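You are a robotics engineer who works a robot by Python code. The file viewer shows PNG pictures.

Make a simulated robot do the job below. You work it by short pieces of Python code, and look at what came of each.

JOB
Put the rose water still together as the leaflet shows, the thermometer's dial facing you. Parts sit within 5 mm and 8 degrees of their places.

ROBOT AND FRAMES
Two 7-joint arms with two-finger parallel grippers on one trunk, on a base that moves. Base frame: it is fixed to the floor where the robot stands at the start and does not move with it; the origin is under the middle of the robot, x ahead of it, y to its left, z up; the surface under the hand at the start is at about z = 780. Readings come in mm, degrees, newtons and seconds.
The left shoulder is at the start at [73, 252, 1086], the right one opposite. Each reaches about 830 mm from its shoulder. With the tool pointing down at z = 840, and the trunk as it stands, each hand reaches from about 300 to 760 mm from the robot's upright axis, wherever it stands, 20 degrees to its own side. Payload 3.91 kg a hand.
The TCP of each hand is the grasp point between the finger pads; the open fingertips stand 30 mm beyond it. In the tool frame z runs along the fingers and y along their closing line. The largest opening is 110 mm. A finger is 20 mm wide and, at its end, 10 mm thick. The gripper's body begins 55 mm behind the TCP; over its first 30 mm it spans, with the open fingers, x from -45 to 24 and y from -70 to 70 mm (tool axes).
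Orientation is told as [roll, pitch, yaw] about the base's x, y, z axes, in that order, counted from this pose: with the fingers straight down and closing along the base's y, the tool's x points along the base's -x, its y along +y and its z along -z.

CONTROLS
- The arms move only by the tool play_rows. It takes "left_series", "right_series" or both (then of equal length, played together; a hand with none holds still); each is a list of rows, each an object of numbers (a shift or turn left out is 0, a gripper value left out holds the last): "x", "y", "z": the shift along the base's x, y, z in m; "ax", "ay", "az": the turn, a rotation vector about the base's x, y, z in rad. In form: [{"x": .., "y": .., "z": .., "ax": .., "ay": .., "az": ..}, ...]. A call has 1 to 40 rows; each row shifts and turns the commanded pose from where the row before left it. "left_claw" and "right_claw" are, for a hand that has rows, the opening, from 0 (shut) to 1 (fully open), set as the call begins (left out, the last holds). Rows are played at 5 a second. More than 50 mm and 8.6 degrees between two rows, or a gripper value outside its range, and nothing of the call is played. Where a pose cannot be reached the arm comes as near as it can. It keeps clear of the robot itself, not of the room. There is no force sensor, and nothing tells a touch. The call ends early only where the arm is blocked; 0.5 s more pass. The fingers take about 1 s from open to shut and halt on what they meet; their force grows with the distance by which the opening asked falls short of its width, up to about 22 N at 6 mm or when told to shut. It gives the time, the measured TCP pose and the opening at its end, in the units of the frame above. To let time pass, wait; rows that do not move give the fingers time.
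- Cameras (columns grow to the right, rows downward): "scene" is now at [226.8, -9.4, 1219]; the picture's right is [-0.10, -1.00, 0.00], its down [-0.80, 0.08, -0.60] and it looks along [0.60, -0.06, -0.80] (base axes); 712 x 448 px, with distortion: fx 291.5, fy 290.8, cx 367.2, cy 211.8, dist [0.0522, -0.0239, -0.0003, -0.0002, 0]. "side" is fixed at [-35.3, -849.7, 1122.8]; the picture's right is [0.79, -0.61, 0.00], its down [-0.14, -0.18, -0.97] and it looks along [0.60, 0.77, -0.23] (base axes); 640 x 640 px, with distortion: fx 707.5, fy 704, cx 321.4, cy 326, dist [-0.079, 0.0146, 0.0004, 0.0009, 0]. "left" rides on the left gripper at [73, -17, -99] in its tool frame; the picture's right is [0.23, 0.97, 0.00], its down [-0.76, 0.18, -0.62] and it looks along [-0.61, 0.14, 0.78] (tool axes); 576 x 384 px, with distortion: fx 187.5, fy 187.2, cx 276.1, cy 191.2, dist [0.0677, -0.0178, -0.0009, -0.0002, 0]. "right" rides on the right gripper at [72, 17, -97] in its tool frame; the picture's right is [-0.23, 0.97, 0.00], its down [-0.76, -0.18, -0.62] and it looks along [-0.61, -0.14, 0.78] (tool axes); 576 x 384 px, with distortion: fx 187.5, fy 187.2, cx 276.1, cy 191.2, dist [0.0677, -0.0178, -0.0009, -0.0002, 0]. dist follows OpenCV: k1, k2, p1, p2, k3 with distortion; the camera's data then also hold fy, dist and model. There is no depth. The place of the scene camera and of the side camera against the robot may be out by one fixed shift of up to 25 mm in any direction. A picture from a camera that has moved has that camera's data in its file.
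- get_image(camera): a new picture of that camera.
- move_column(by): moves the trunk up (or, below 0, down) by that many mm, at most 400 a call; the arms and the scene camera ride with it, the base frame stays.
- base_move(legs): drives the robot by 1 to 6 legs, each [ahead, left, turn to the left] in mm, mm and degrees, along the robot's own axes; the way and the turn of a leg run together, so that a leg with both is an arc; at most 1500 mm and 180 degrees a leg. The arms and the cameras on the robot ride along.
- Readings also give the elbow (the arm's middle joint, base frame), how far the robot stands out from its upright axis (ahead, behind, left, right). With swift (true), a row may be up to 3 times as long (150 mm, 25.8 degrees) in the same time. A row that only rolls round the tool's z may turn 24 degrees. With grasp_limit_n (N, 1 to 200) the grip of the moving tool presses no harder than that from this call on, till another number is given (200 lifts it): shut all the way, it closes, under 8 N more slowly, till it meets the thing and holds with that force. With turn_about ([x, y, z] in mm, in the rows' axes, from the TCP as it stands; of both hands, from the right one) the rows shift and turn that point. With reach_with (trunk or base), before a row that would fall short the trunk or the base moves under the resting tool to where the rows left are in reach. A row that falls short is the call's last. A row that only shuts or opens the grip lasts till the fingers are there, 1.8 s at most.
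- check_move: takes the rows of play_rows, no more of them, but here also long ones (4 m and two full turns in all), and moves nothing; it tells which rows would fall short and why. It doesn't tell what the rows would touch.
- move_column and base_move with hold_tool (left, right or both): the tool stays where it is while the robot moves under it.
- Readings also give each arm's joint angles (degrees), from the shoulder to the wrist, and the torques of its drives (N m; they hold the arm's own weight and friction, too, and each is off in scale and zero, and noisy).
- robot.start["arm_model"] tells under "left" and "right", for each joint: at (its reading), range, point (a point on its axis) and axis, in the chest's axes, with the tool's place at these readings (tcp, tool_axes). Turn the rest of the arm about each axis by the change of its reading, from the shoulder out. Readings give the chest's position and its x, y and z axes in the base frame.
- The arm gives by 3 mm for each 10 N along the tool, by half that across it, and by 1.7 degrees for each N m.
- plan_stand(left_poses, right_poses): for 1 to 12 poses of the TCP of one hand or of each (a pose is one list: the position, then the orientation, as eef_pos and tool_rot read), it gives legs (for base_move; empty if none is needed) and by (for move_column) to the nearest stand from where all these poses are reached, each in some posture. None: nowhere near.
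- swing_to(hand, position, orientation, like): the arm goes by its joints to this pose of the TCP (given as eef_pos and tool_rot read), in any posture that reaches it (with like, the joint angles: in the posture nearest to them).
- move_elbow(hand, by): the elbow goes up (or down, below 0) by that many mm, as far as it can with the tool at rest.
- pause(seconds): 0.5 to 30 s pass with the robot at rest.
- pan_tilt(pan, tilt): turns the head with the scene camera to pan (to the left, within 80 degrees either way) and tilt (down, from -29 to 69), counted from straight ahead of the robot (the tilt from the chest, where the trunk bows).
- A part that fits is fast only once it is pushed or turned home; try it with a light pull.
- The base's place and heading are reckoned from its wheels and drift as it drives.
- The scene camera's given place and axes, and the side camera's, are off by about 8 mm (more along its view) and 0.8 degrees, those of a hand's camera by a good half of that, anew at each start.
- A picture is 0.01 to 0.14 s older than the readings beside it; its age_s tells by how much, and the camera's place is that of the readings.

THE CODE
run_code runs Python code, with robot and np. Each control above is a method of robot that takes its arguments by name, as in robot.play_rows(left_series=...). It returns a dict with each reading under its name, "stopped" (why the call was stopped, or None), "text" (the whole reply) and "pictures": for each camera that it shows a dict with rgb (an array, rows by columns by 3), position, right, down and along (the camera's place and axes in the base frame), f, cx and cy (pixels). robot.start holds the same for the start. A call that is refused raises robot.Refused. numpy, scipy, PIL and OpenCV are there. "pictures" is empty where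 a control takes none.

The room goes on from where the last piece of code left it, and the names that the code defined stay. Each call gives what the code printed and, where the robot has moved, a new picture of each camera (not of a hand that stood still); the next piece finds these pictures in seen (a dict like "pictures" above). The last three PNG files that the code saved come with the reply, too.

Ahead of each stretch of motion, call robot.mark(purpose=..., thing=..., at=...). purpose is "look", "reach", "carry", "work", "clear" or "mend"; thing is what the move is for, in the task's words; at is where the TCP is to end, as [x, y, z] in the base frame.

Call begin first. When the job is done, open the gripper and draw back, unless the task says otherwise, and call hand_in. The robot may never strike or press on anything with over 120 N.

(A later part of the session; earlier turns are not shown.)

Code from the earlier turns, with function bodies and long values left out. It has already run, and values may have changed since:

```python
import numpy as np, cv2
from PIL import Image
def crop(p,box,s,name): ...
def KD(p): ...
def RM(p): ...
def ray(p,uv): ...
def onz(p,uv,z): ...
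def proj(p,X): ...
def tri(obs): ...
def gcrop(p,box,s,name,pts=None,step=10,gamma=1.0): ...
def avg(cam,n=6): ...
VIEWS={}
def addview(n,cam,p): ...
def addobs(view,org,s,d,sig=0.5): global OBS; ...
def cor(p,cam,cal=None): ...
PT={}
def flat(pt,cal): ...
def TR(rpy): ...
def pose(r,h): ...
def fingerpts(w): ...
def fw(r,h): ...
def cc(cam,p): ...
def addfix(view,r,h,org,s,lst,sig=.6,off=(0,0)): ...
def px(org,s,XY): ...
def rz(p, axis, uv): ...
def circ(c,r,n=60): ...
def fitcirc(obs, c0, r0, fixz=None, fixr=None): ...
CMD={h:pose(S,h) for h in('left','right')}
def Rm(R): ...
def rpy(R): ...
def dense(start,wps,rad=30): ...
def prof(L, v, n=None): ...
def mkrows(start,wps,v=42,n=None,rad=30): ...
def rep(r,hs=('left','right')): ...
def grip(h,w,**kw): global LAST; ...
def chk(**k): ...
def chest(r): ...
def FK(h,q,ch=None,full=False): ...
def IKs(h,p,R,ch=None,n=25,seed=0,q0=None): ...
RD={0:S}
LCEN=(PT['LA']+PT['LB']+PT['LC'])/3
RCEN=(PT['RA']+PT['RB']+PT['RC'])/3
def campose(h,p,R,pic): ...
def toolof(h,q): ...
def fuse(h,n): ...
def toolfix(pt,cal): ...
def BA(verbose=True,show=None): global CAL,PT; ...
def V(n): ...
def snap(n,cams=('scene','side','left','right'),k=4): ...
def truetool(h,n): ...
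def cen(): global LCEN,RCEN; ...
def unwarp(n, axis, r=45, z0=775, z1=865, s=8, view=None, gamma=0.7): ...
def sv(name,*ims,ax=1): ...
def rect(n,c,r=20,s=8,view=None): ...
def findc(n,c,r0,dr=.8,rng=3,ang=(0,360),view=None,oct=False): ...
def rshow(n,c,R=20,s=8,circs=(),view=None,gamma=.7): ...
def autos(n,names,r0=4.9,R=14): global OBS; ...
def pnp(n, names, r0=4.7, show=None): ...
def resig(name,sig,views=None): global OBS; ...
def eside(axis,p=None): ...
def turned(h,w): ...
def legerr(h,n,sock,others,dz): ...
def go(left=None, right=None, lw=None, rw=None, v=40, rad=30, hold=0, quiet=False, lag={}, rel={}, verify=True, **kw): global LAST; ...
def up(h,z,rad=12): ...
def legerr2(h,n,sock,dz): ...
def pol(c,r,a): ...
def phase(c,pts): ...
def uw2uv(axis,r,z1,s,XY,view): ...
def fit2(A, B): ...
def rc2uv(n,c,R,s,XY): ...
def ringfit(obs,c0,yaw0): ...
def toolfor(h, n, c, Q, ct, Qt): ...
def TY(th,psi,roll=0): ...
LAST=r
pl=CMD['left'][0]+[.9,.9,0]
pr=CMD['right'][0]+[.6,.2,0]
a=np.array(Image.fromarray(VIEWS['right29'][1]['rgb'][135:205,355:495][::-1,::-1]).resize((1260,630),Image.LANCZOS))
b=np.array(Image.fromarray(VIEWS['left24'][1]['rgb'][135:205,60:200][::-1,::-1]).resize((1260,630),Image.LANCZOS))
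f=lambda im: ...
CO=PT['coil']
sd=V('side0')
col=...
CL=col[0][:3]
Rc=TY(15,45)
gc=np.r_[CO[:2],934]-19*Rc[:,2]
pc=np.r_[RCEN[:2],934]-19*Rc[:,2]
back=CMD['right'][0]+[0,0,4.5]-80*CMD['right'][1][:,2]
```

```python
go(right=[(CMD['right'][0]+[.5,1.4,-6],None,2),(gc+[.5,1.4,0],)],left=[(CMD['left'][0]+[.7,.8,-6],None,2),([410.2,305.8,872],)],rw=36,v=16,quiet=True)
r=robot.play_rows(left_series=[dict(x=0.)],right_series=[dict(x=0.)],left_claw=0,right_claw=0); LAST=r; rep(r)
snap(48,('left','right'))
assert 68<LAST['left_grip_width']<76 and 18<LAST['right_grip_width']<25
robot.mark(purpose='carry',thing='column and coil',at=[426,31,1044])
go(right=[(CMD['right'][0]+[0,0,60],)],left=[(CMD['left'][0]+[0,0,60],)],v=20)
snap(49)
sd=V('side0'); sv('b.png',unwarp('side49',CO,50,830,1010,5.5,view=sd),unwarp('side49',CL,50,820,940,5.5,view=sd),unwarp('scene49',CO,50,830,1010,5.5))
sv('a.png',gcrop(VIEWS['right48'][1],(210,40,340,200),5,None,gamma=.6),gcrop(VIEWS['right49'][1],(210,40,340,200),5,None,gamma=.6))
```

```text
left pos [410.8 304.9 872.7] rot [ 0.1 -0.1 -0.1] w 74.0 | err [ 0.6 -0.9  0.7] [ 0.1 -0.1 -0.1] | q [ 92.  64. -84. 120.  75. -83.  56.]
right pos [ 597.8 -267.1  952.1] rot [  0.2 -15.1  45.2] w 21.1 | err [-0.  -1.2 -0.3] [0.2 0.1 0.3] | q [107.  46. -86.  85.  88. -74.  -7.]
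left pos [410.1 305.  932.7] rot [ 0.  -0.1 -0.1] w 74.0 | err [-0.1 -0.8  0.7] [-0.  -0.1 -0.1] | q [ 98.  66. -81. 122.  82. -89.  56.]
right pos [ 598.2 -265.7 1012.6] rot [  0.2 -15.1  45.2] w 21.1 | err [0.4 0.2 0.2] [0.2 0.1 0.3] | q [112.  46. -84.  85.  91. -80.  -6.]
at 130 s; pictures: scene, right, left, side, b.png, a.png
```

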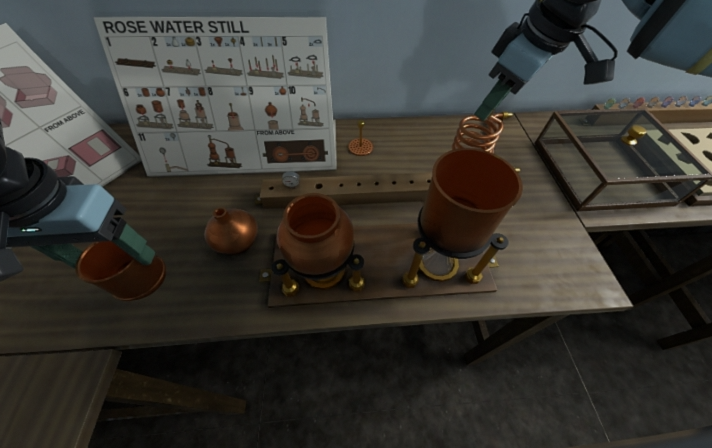

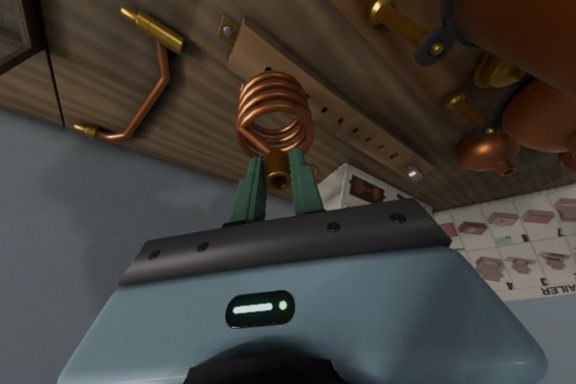

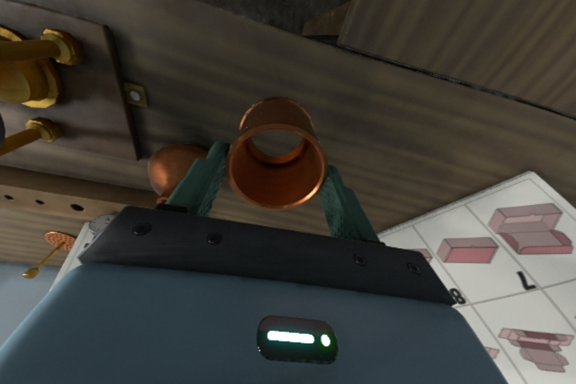

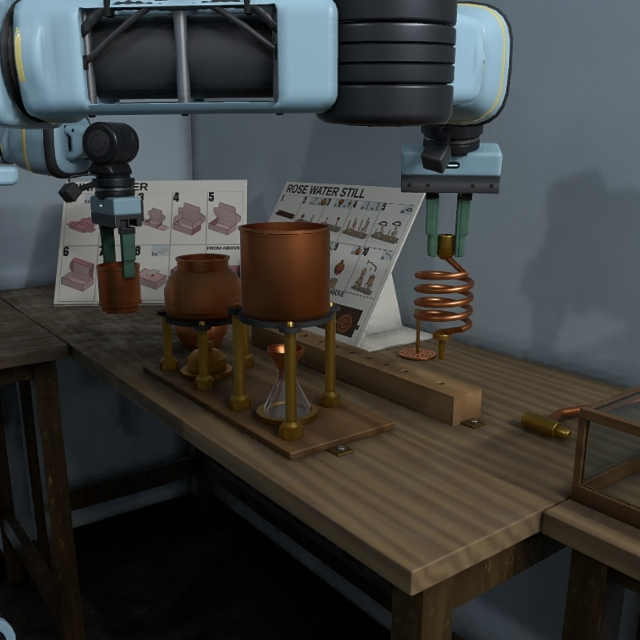

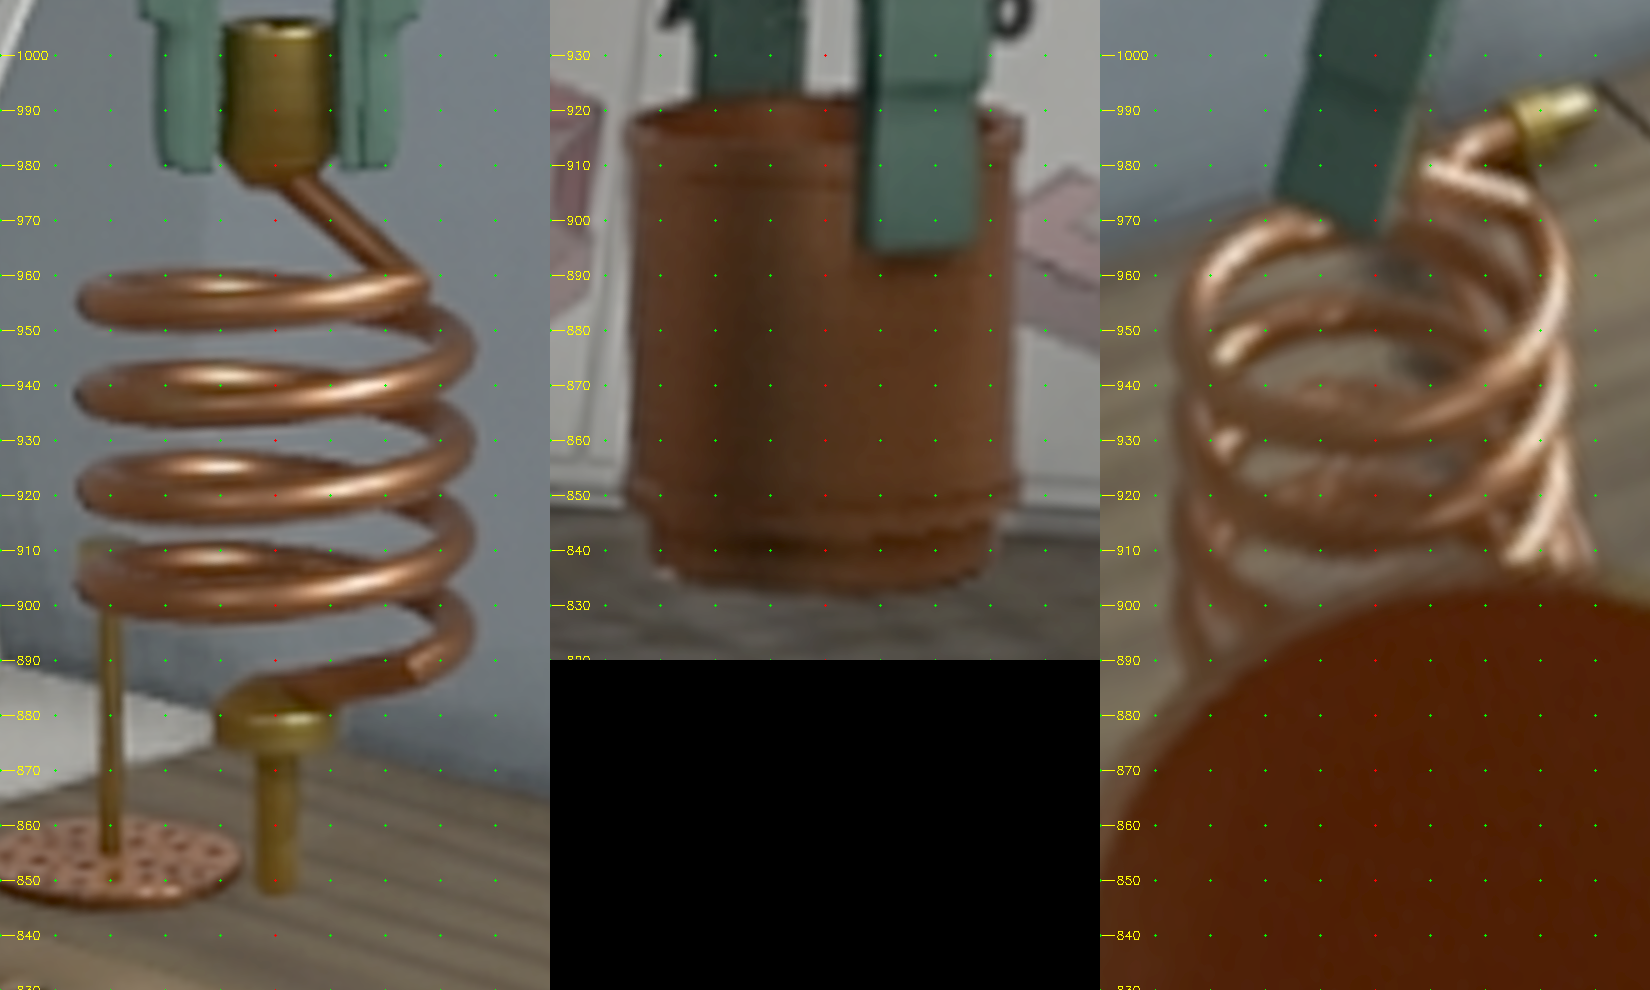

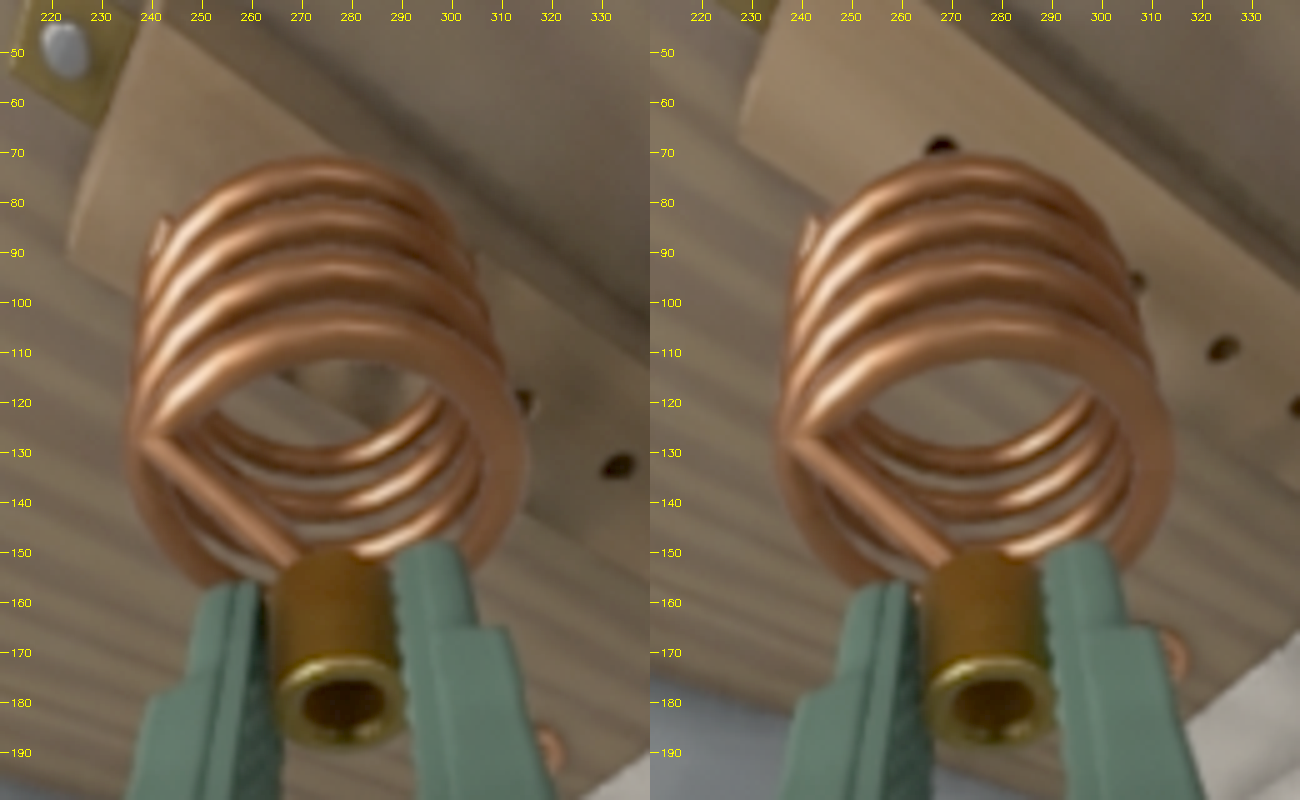

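```python
dco=CMD['right'][0][:2]-CO[:2]   # command offset that put the coil on its rack place
pr=np.r_[RCEN[:2]+dco,1194]; pl=np.r_[LCEN[:2]+[.8,.7],1061]
go(right=[([585,-262,1205],None,60),(np.r_[pr[:2],1210],None,12),(pr,)],left=[([412,290,1090],None,60),(np.r_[pl[:2],1088],[0,0,-20],20),(pl,)],v=32)
snap(50)
sd=V('side0'); sv('b.png',unwarp('side50',LCEN,50,930,1050,6,view=sd),unwarp('side50',RCEN,60,990,1110,6,view=sd))
sv('a.png',unwarp('scene50',LCEN,60,860,1020,5),unwarp('scene50',RCEN,62,950,1110,5),unwarp('left50',RCEN,62,950,1110,5))
gcrop(VIEWS['right50'][1],(170,0,400,200),5,'c.png',gamma=.5)
```

```text
left pos [ 428.1   31.6 1062.7] rot [  0.1  -0.2 -20.1] w 74.0 | err [ 1.6 -0.1  1.7] [ 0.  -0.2 -0.1] | q [120.  19. -83. 105.  98. -97.  66.]
right pos [ 420.7 -181.7 1194.6] rot [ -0.1 -15.1  45.1] w 21.1 | err [ 1.  -1.   0.6] [ 0.  -0.1  0.1] | q [132.  48. -74. 116. 109. -97.  27.]
at 134 s; pictures: scene, right, left, side, b.png, a.png, c.png
```

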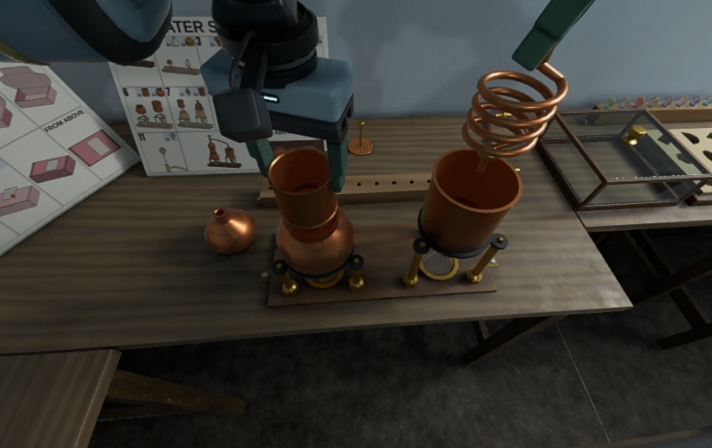

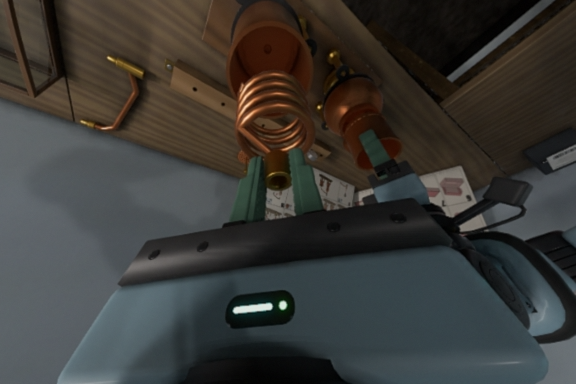

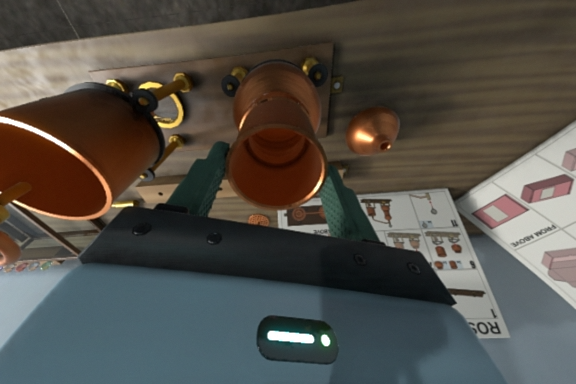

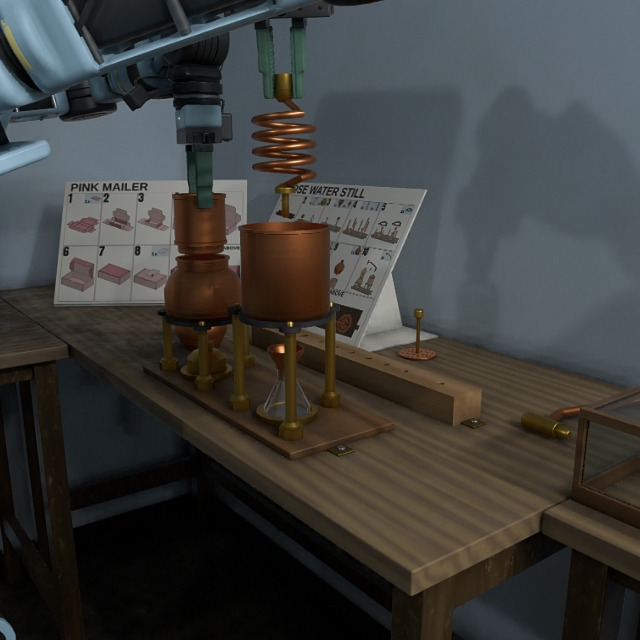

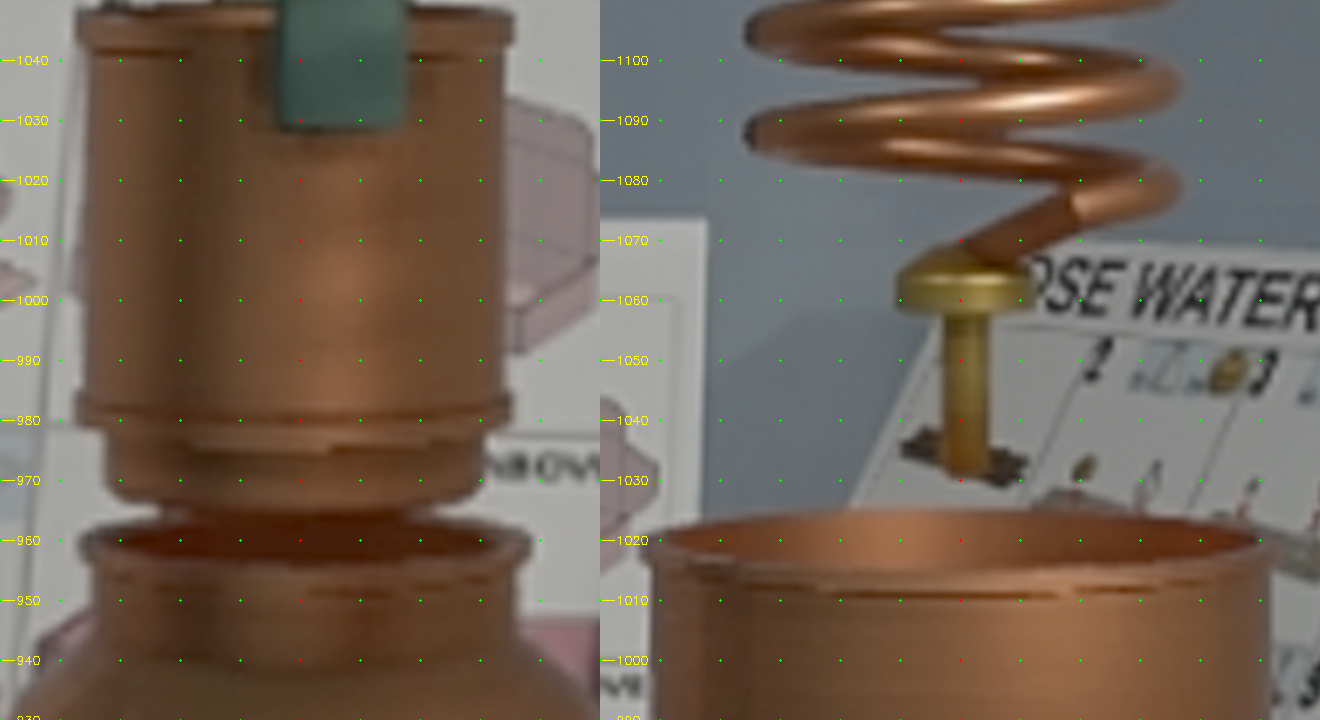

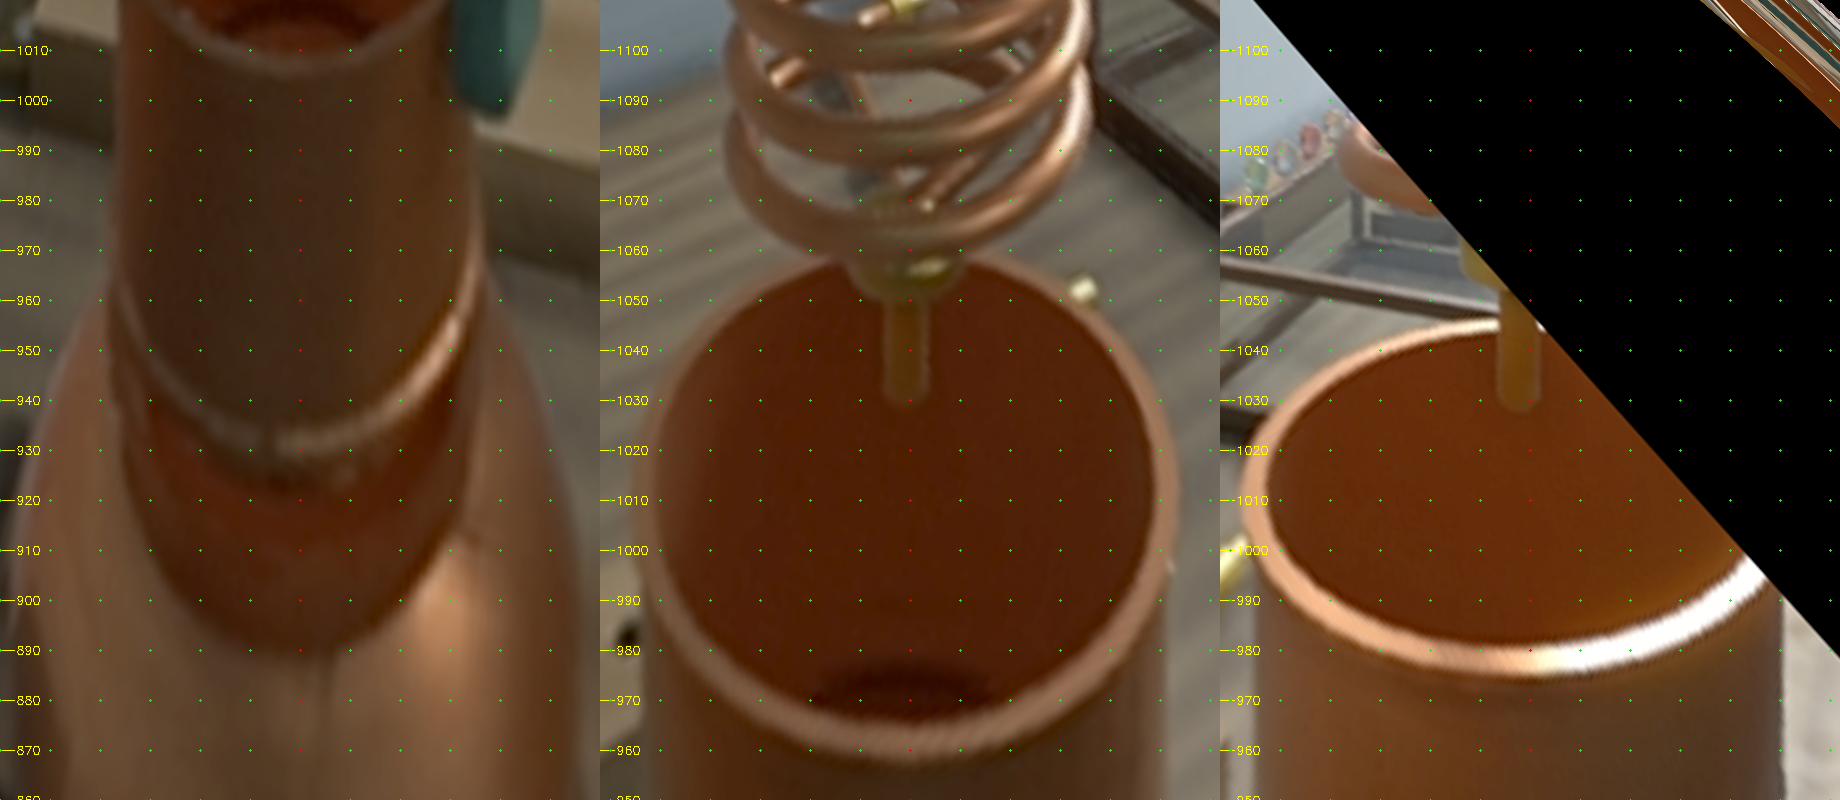

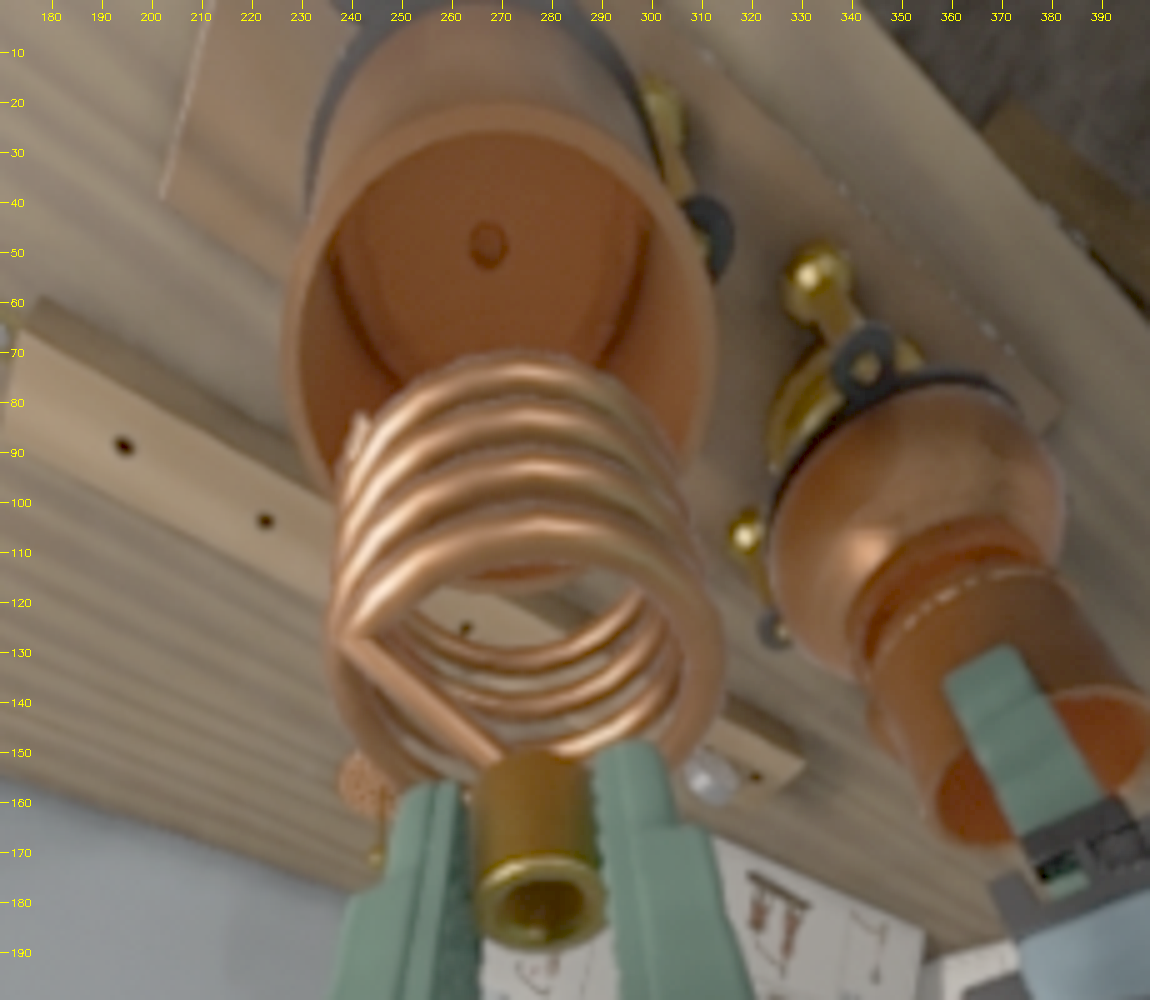

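```python
print('floor',rz(V('right50'),RCEN,[px((170,0),5,(487,245))]))
pl=CMD['left'][0]+[2,.4,0]; pr=CMD['right'][0]+[-.7,-.1,0]
robot.mark(purpose='work',thing='column into the pot, coil into the cooler',at=[float(pl[0]),float(pl[1]),1044])
go(left=[(pl+[0,0,-3],None,1),(np.r_[pl[:2],1038.5],)],right=[(pr+[0,0,-10],None,1),(np.r_[pr[:2],1086],)],v={'left':5,'right':22})
for h in('left','right'): print(RD[50][h+'_joint torques'],LAST[h+'_joint torques'])
snap(51)
sd=V('side0'); sv('b.png',unwarp('side51',LCEN,50,930,1050,6,view=sd),unwarp('side51',RCEN,60,990,1110,6,view=sd),unwarp('scene51',RCEN,62,950,1110,4.5))
```

```text
floor [[ -0.3 926.1]]
left pos [ 428.9   31.5 1043.9] rot [  0.1  -0.2 -20.1] w 74.0 | err [ 0.4 -0.6  5.4] [ 0.  -0.2 -0.1] | q [119.  20. -85. 105.  97. -95.  66.]
right pos [ 419.8 -181.4 1086.3] rot [ -0.1 -15.1  45.1] w 21.1 | err [ 0.8 -0.6  0.3] [ 0.  -0.1  0.1] | q [123.  53. -81. 126.  97. -86.  29.]
[17.61, 3.99, 6.72, 1.76, -0.11, 0.14, -0.09] [15.19, 3.16, 4.88, 1.94, -0.11, 0.2, -0.07]
[18.7, -1.47, 9.72, -3.35, -0.04, 0.18, 0.0] [18.14, -0.1, 10.0, -1.79, -0.07, 0.25, 0.04]
at 136 s; pictures: scene, right, left, side, b.png
```

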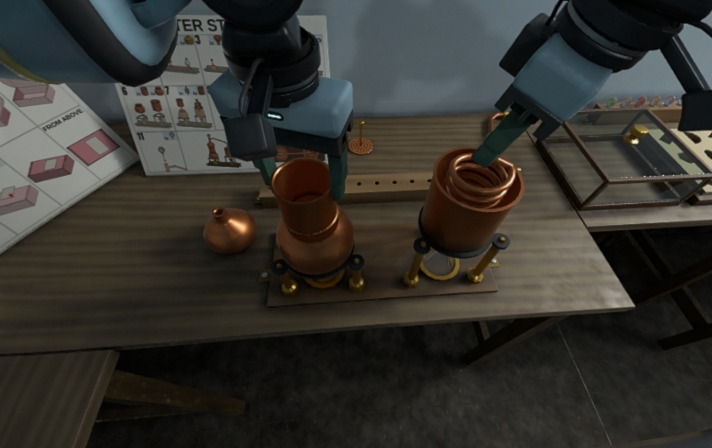

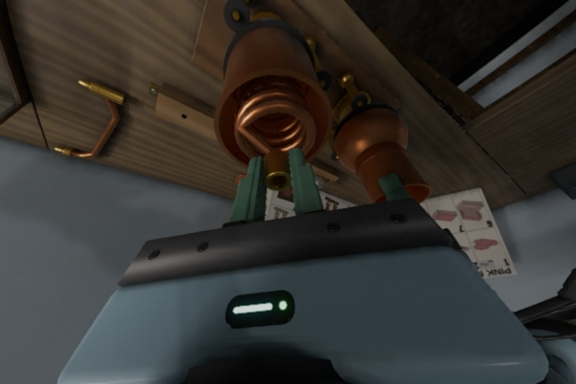

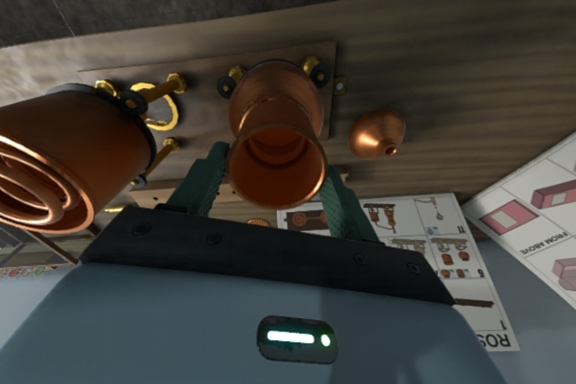

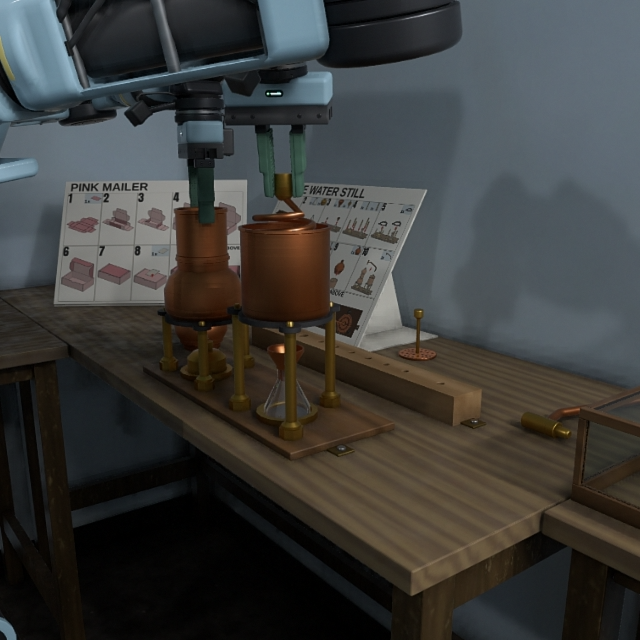

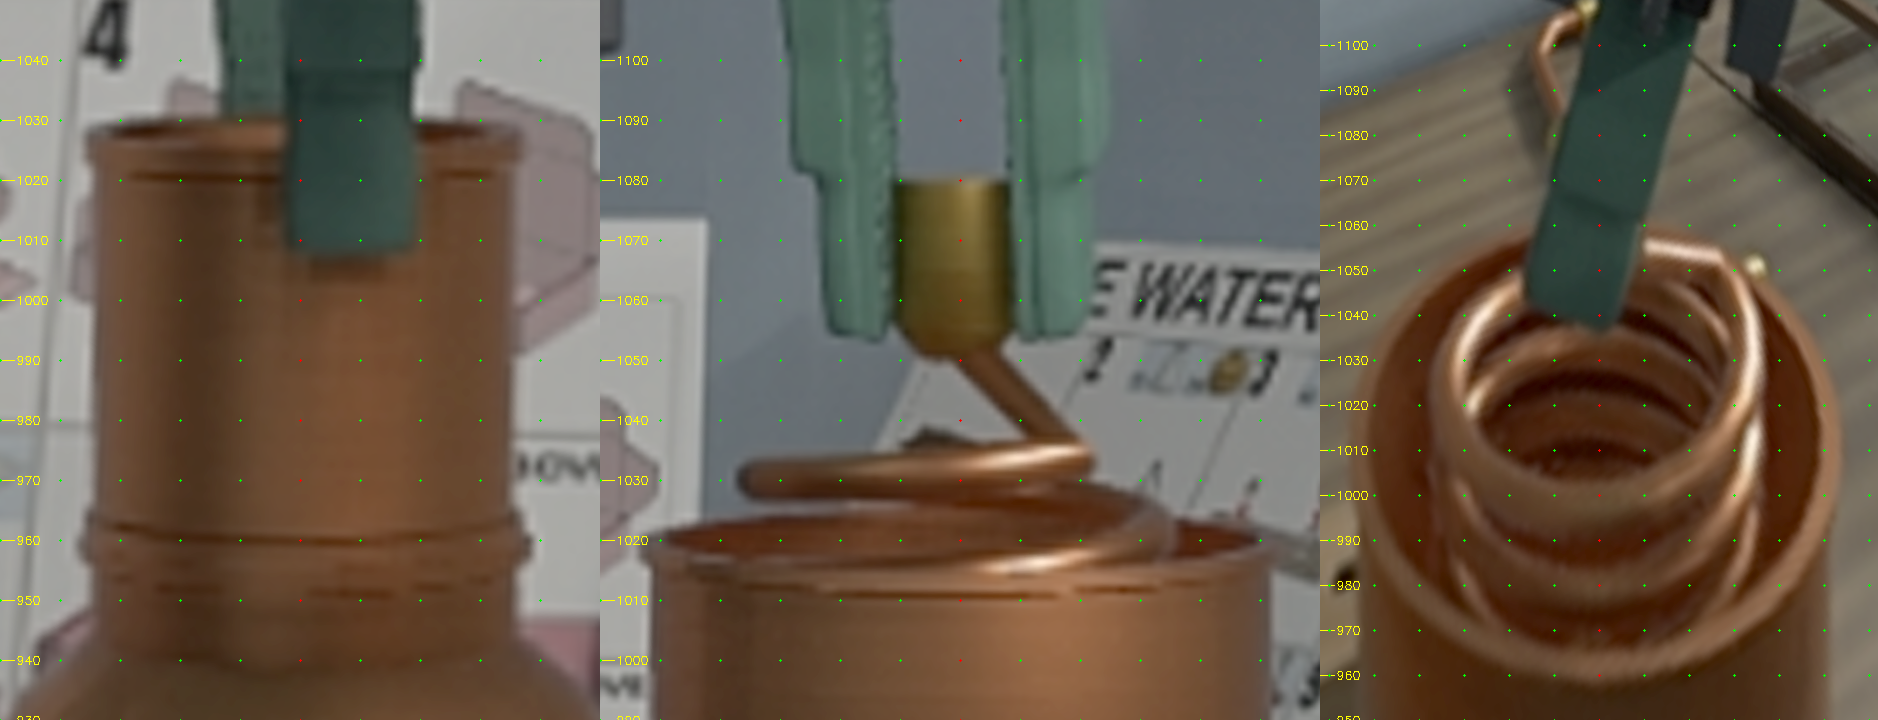

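```python
import inspect
snap(52)
sv('a.png',unwarp('side52',RCEN,70,980,1130,5,view=V('side0')))
sv('b.png',VIEWS['scene52'][1]['rgb'])
sv('c.png',VIEWS['right52'][1]['rgb'])
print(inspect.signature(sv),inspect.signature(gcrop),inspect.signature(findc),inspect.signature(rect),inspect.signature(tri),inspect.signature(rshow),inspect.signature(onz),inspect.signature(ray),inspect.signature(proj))
```

```text
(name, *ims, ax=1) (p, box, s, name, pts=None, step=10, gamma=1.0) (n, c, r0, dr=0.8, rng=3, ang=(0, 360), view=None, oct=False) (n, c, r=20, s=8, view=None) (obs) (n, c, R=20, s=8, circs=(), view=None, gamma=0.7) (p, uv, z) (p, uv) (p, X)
at 136 s; pictures: a.png, b.png, c.png
```

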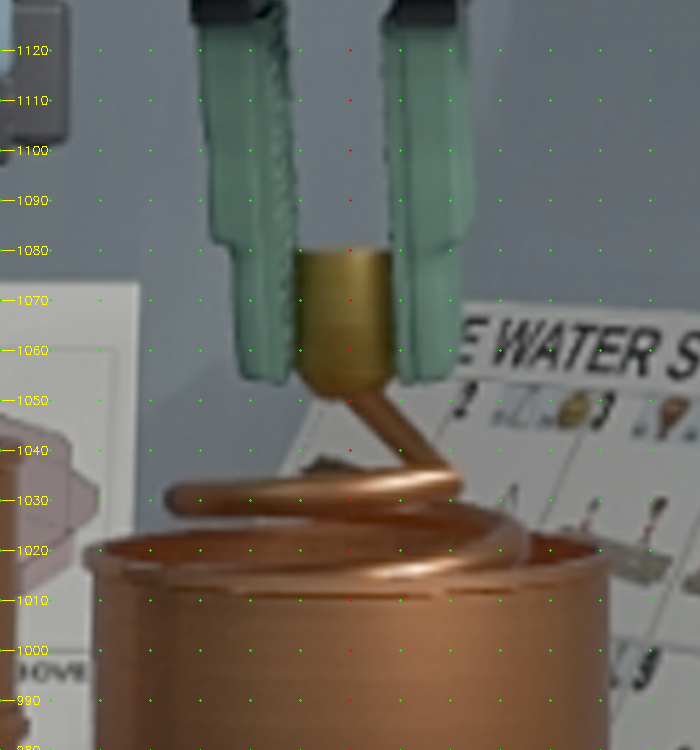

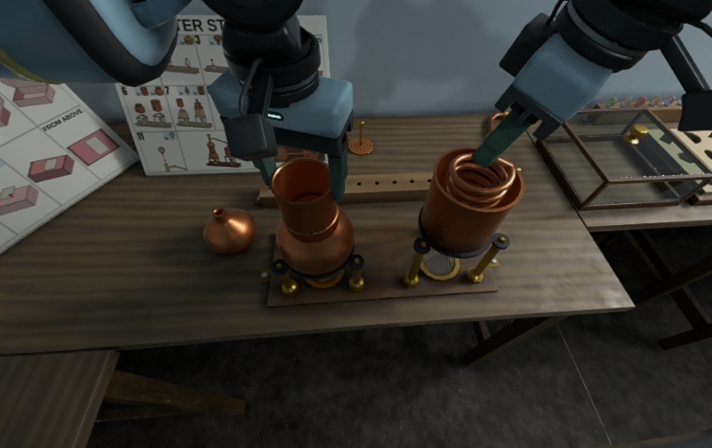

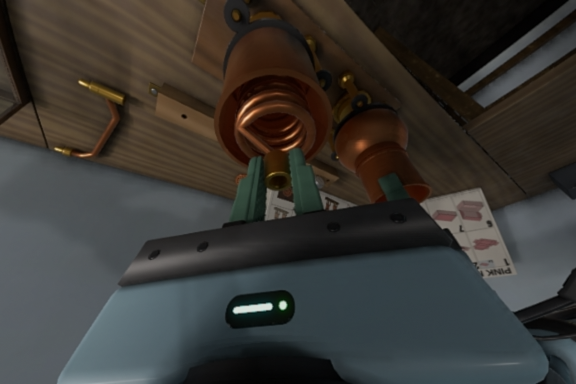

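```python
robot.mark(purpose='carry',thing='coil',at=[419,-181,1056])
r=go(right=[([419.1,-180.9,1072],)],v=8)
print(r['right_joint torques'])
snap(53,('side','right'))
sv('a.png',unwarp('side53',RCEN,70,860,1100,4,view=V('side0')),unwarp('side52',RCEN,70,860,1100,4,view=V('side0')))
```

```text
right pos [ 421.1 -182.1 1071.8] rot [ -0.1 -15.1  45.1] w 21.1 | err [ 2.  -1.2 -0.2] [ 0.  -0.1  0.1] | q [122.  53. -82. 126.  95. -85.  29.]
[19.09, -1.11, 10.43, -1.92, -0.06, 0.13, 0.03]
at 137 s; pictures: scene, right, side, a.png
```

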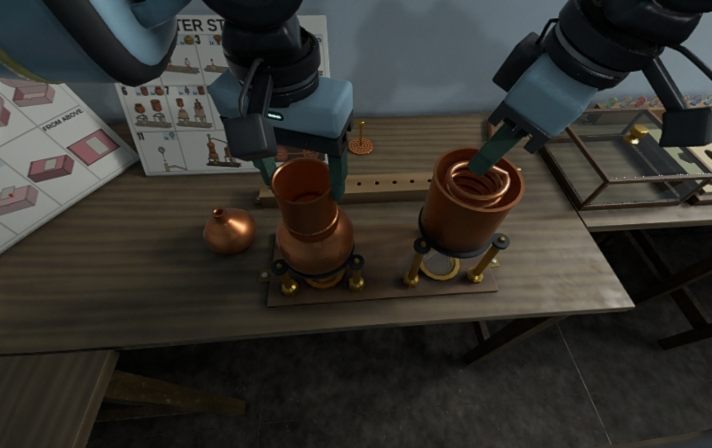

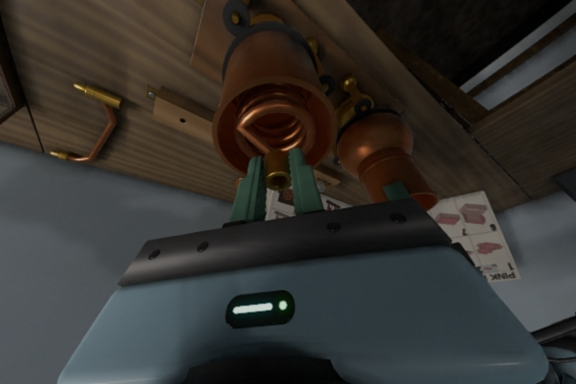

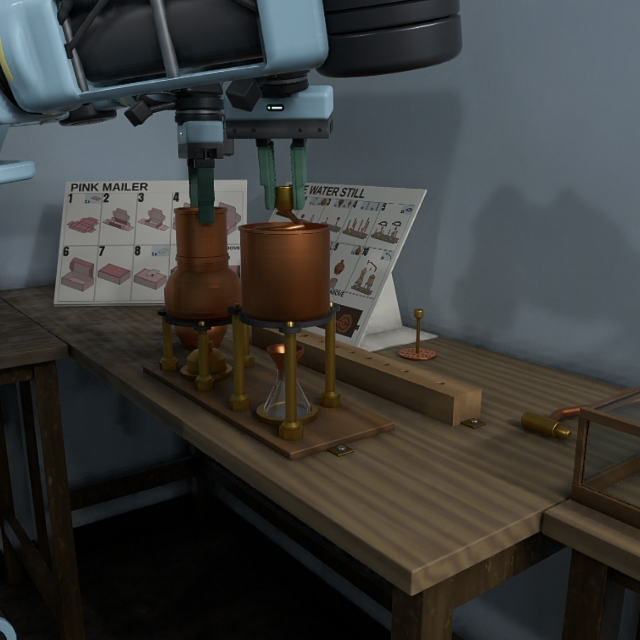

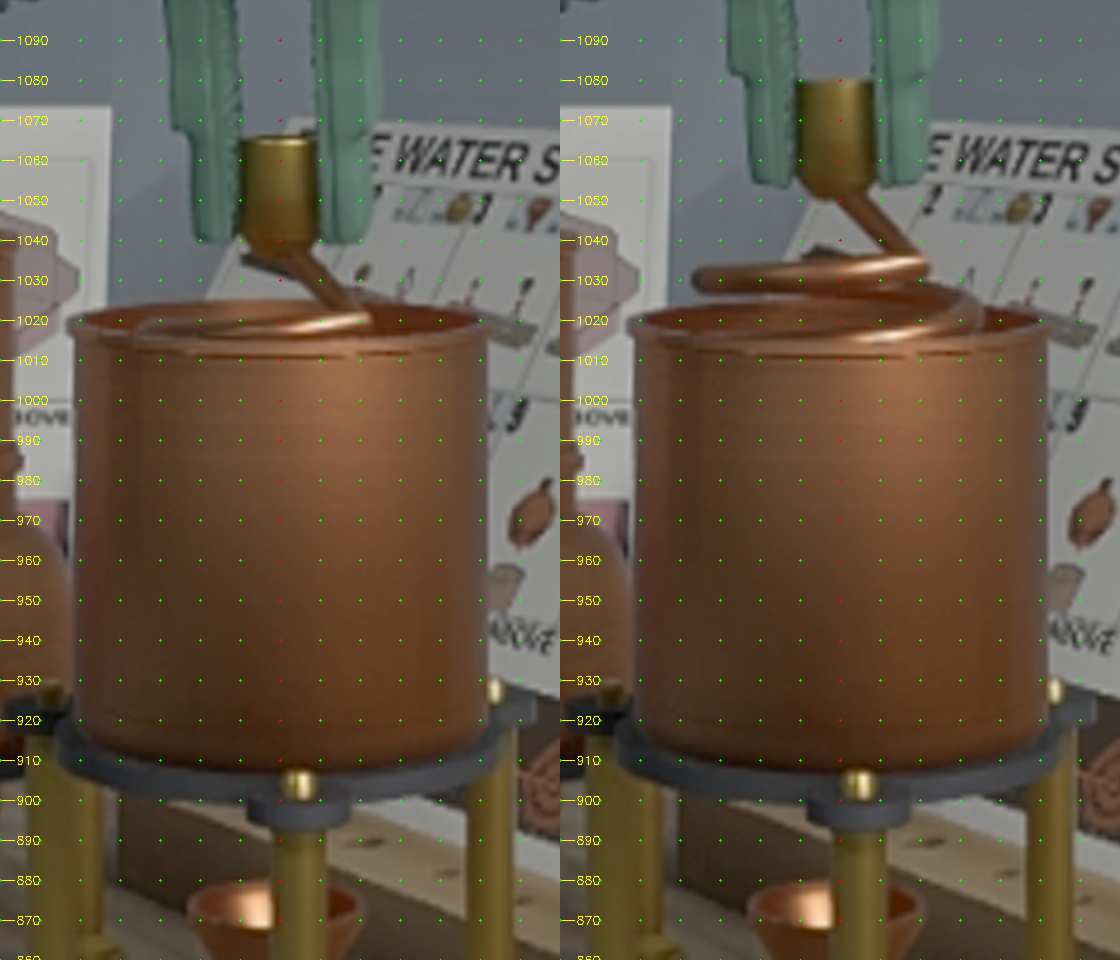

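```python
r=go(right=[([419.8,-181.0,1055],)],v=8)
print(r['right_joint torques'])
snap(54,('side','right'))
sv('a.png',unwarp('side54',RCEN,70,860,1100,4,view=V('side0')),unwarp('side53',RCEN,70,860,1100,4,view=V('side0')))
```

```text
right pos [ 420.6 -181.4 1058.7] rot [ -0.1 -15.1  45.1] w 21.1 | err [ 0.8 -0.4  3.7] [ 0.  -0.1  0.1] | q [120.  53. -83. 127.  93. -84.  29.]
[15.91, -0.48, 8.49, -1.19, -0.09, 0.2, 0.11]
at 138 s; pictures: scene, right, side, a.png
```

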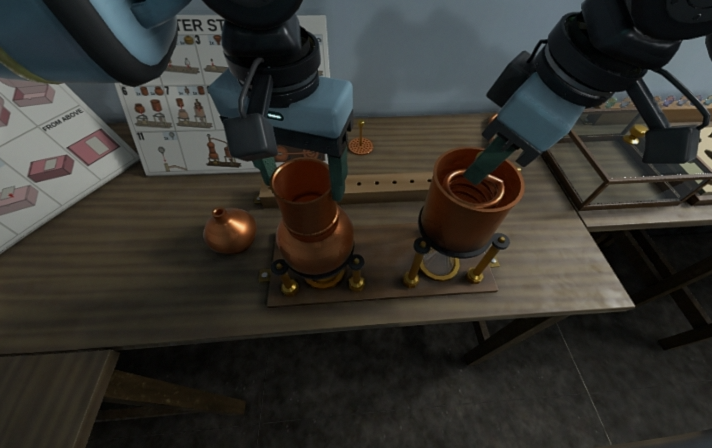

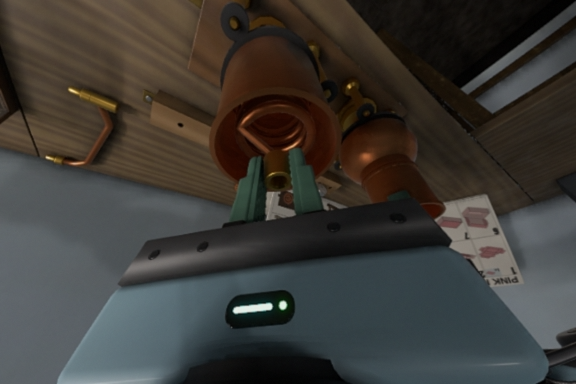

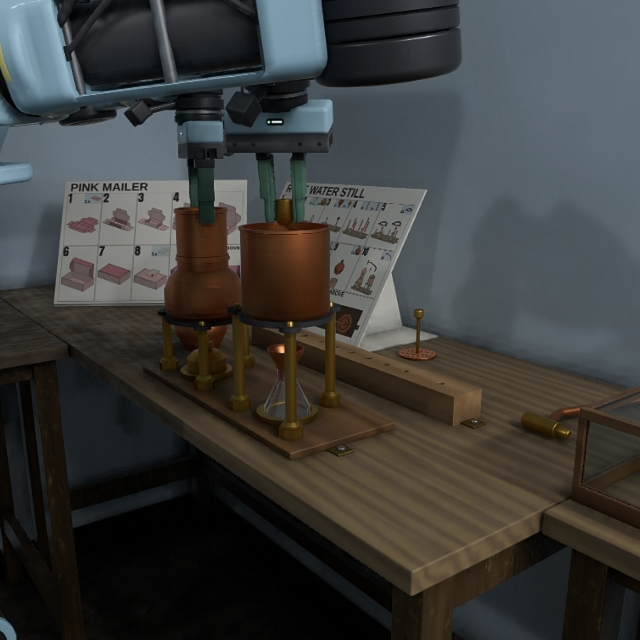

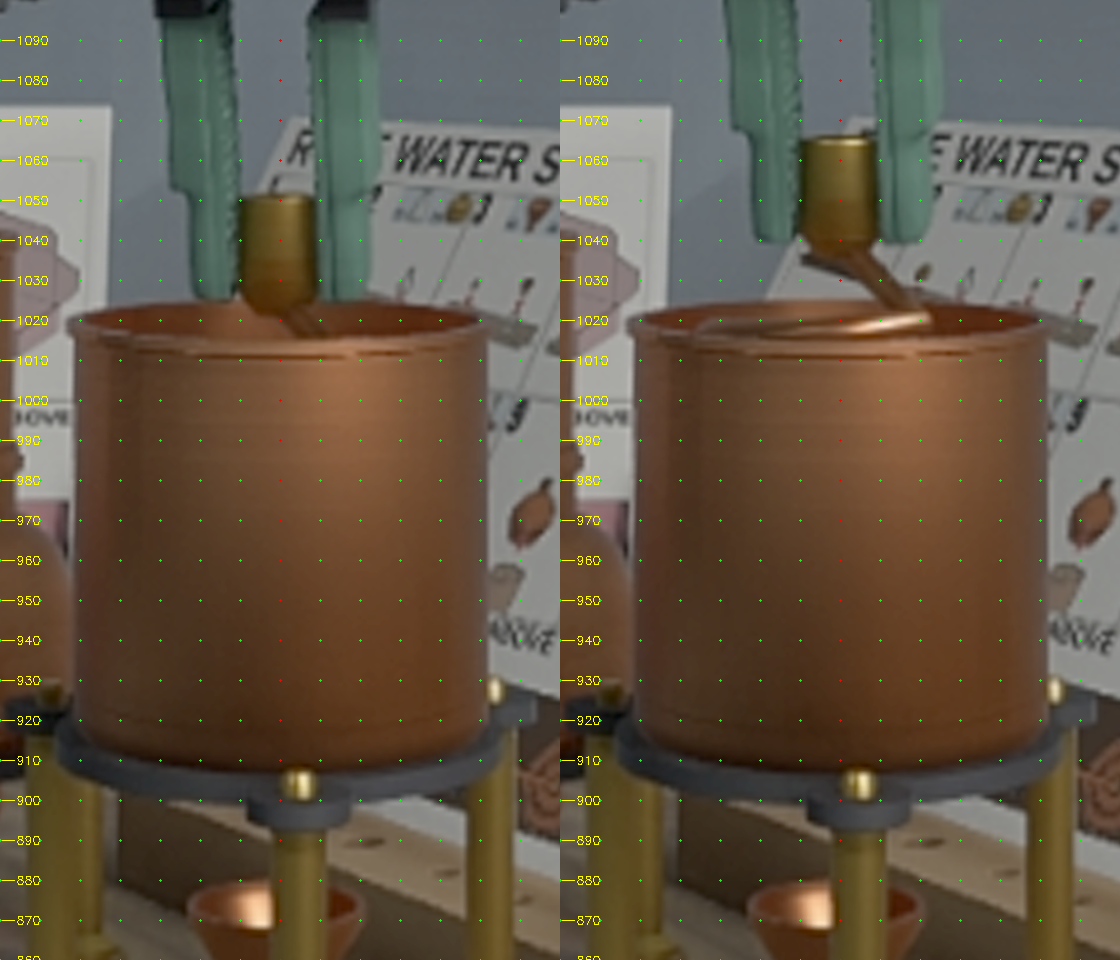

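```python
robot.mark(purpose='work',thing='coil',at=[420,-181,1056])
r=go(right=[([419.8,-181.0,1051.5],)],v=4,hold=1)
print(r['right_joint torques'])
snap(55,('side','right'))
sv('a.png',unwarp('side55',RCEN,60,990,1070,6,view=V('side0')),unwarp('side54',RCEN,60,990,1070,6,view=V('side0')))
```

```text
right pos [ 419.1 -181.4 1057.3] rot [  0.  -15.2  45.1] w 21.1 | err [-0.7 -0.4  5.8] [ 0.1 -0.1  0.1] | q [120.  53. -83. 127.  93. -84.  29.]
[14.0, -0.67, 5.9, -0.55, 0.05, -0.08, -0.01]
at 139 s; pictures: scene, side, a.png
```

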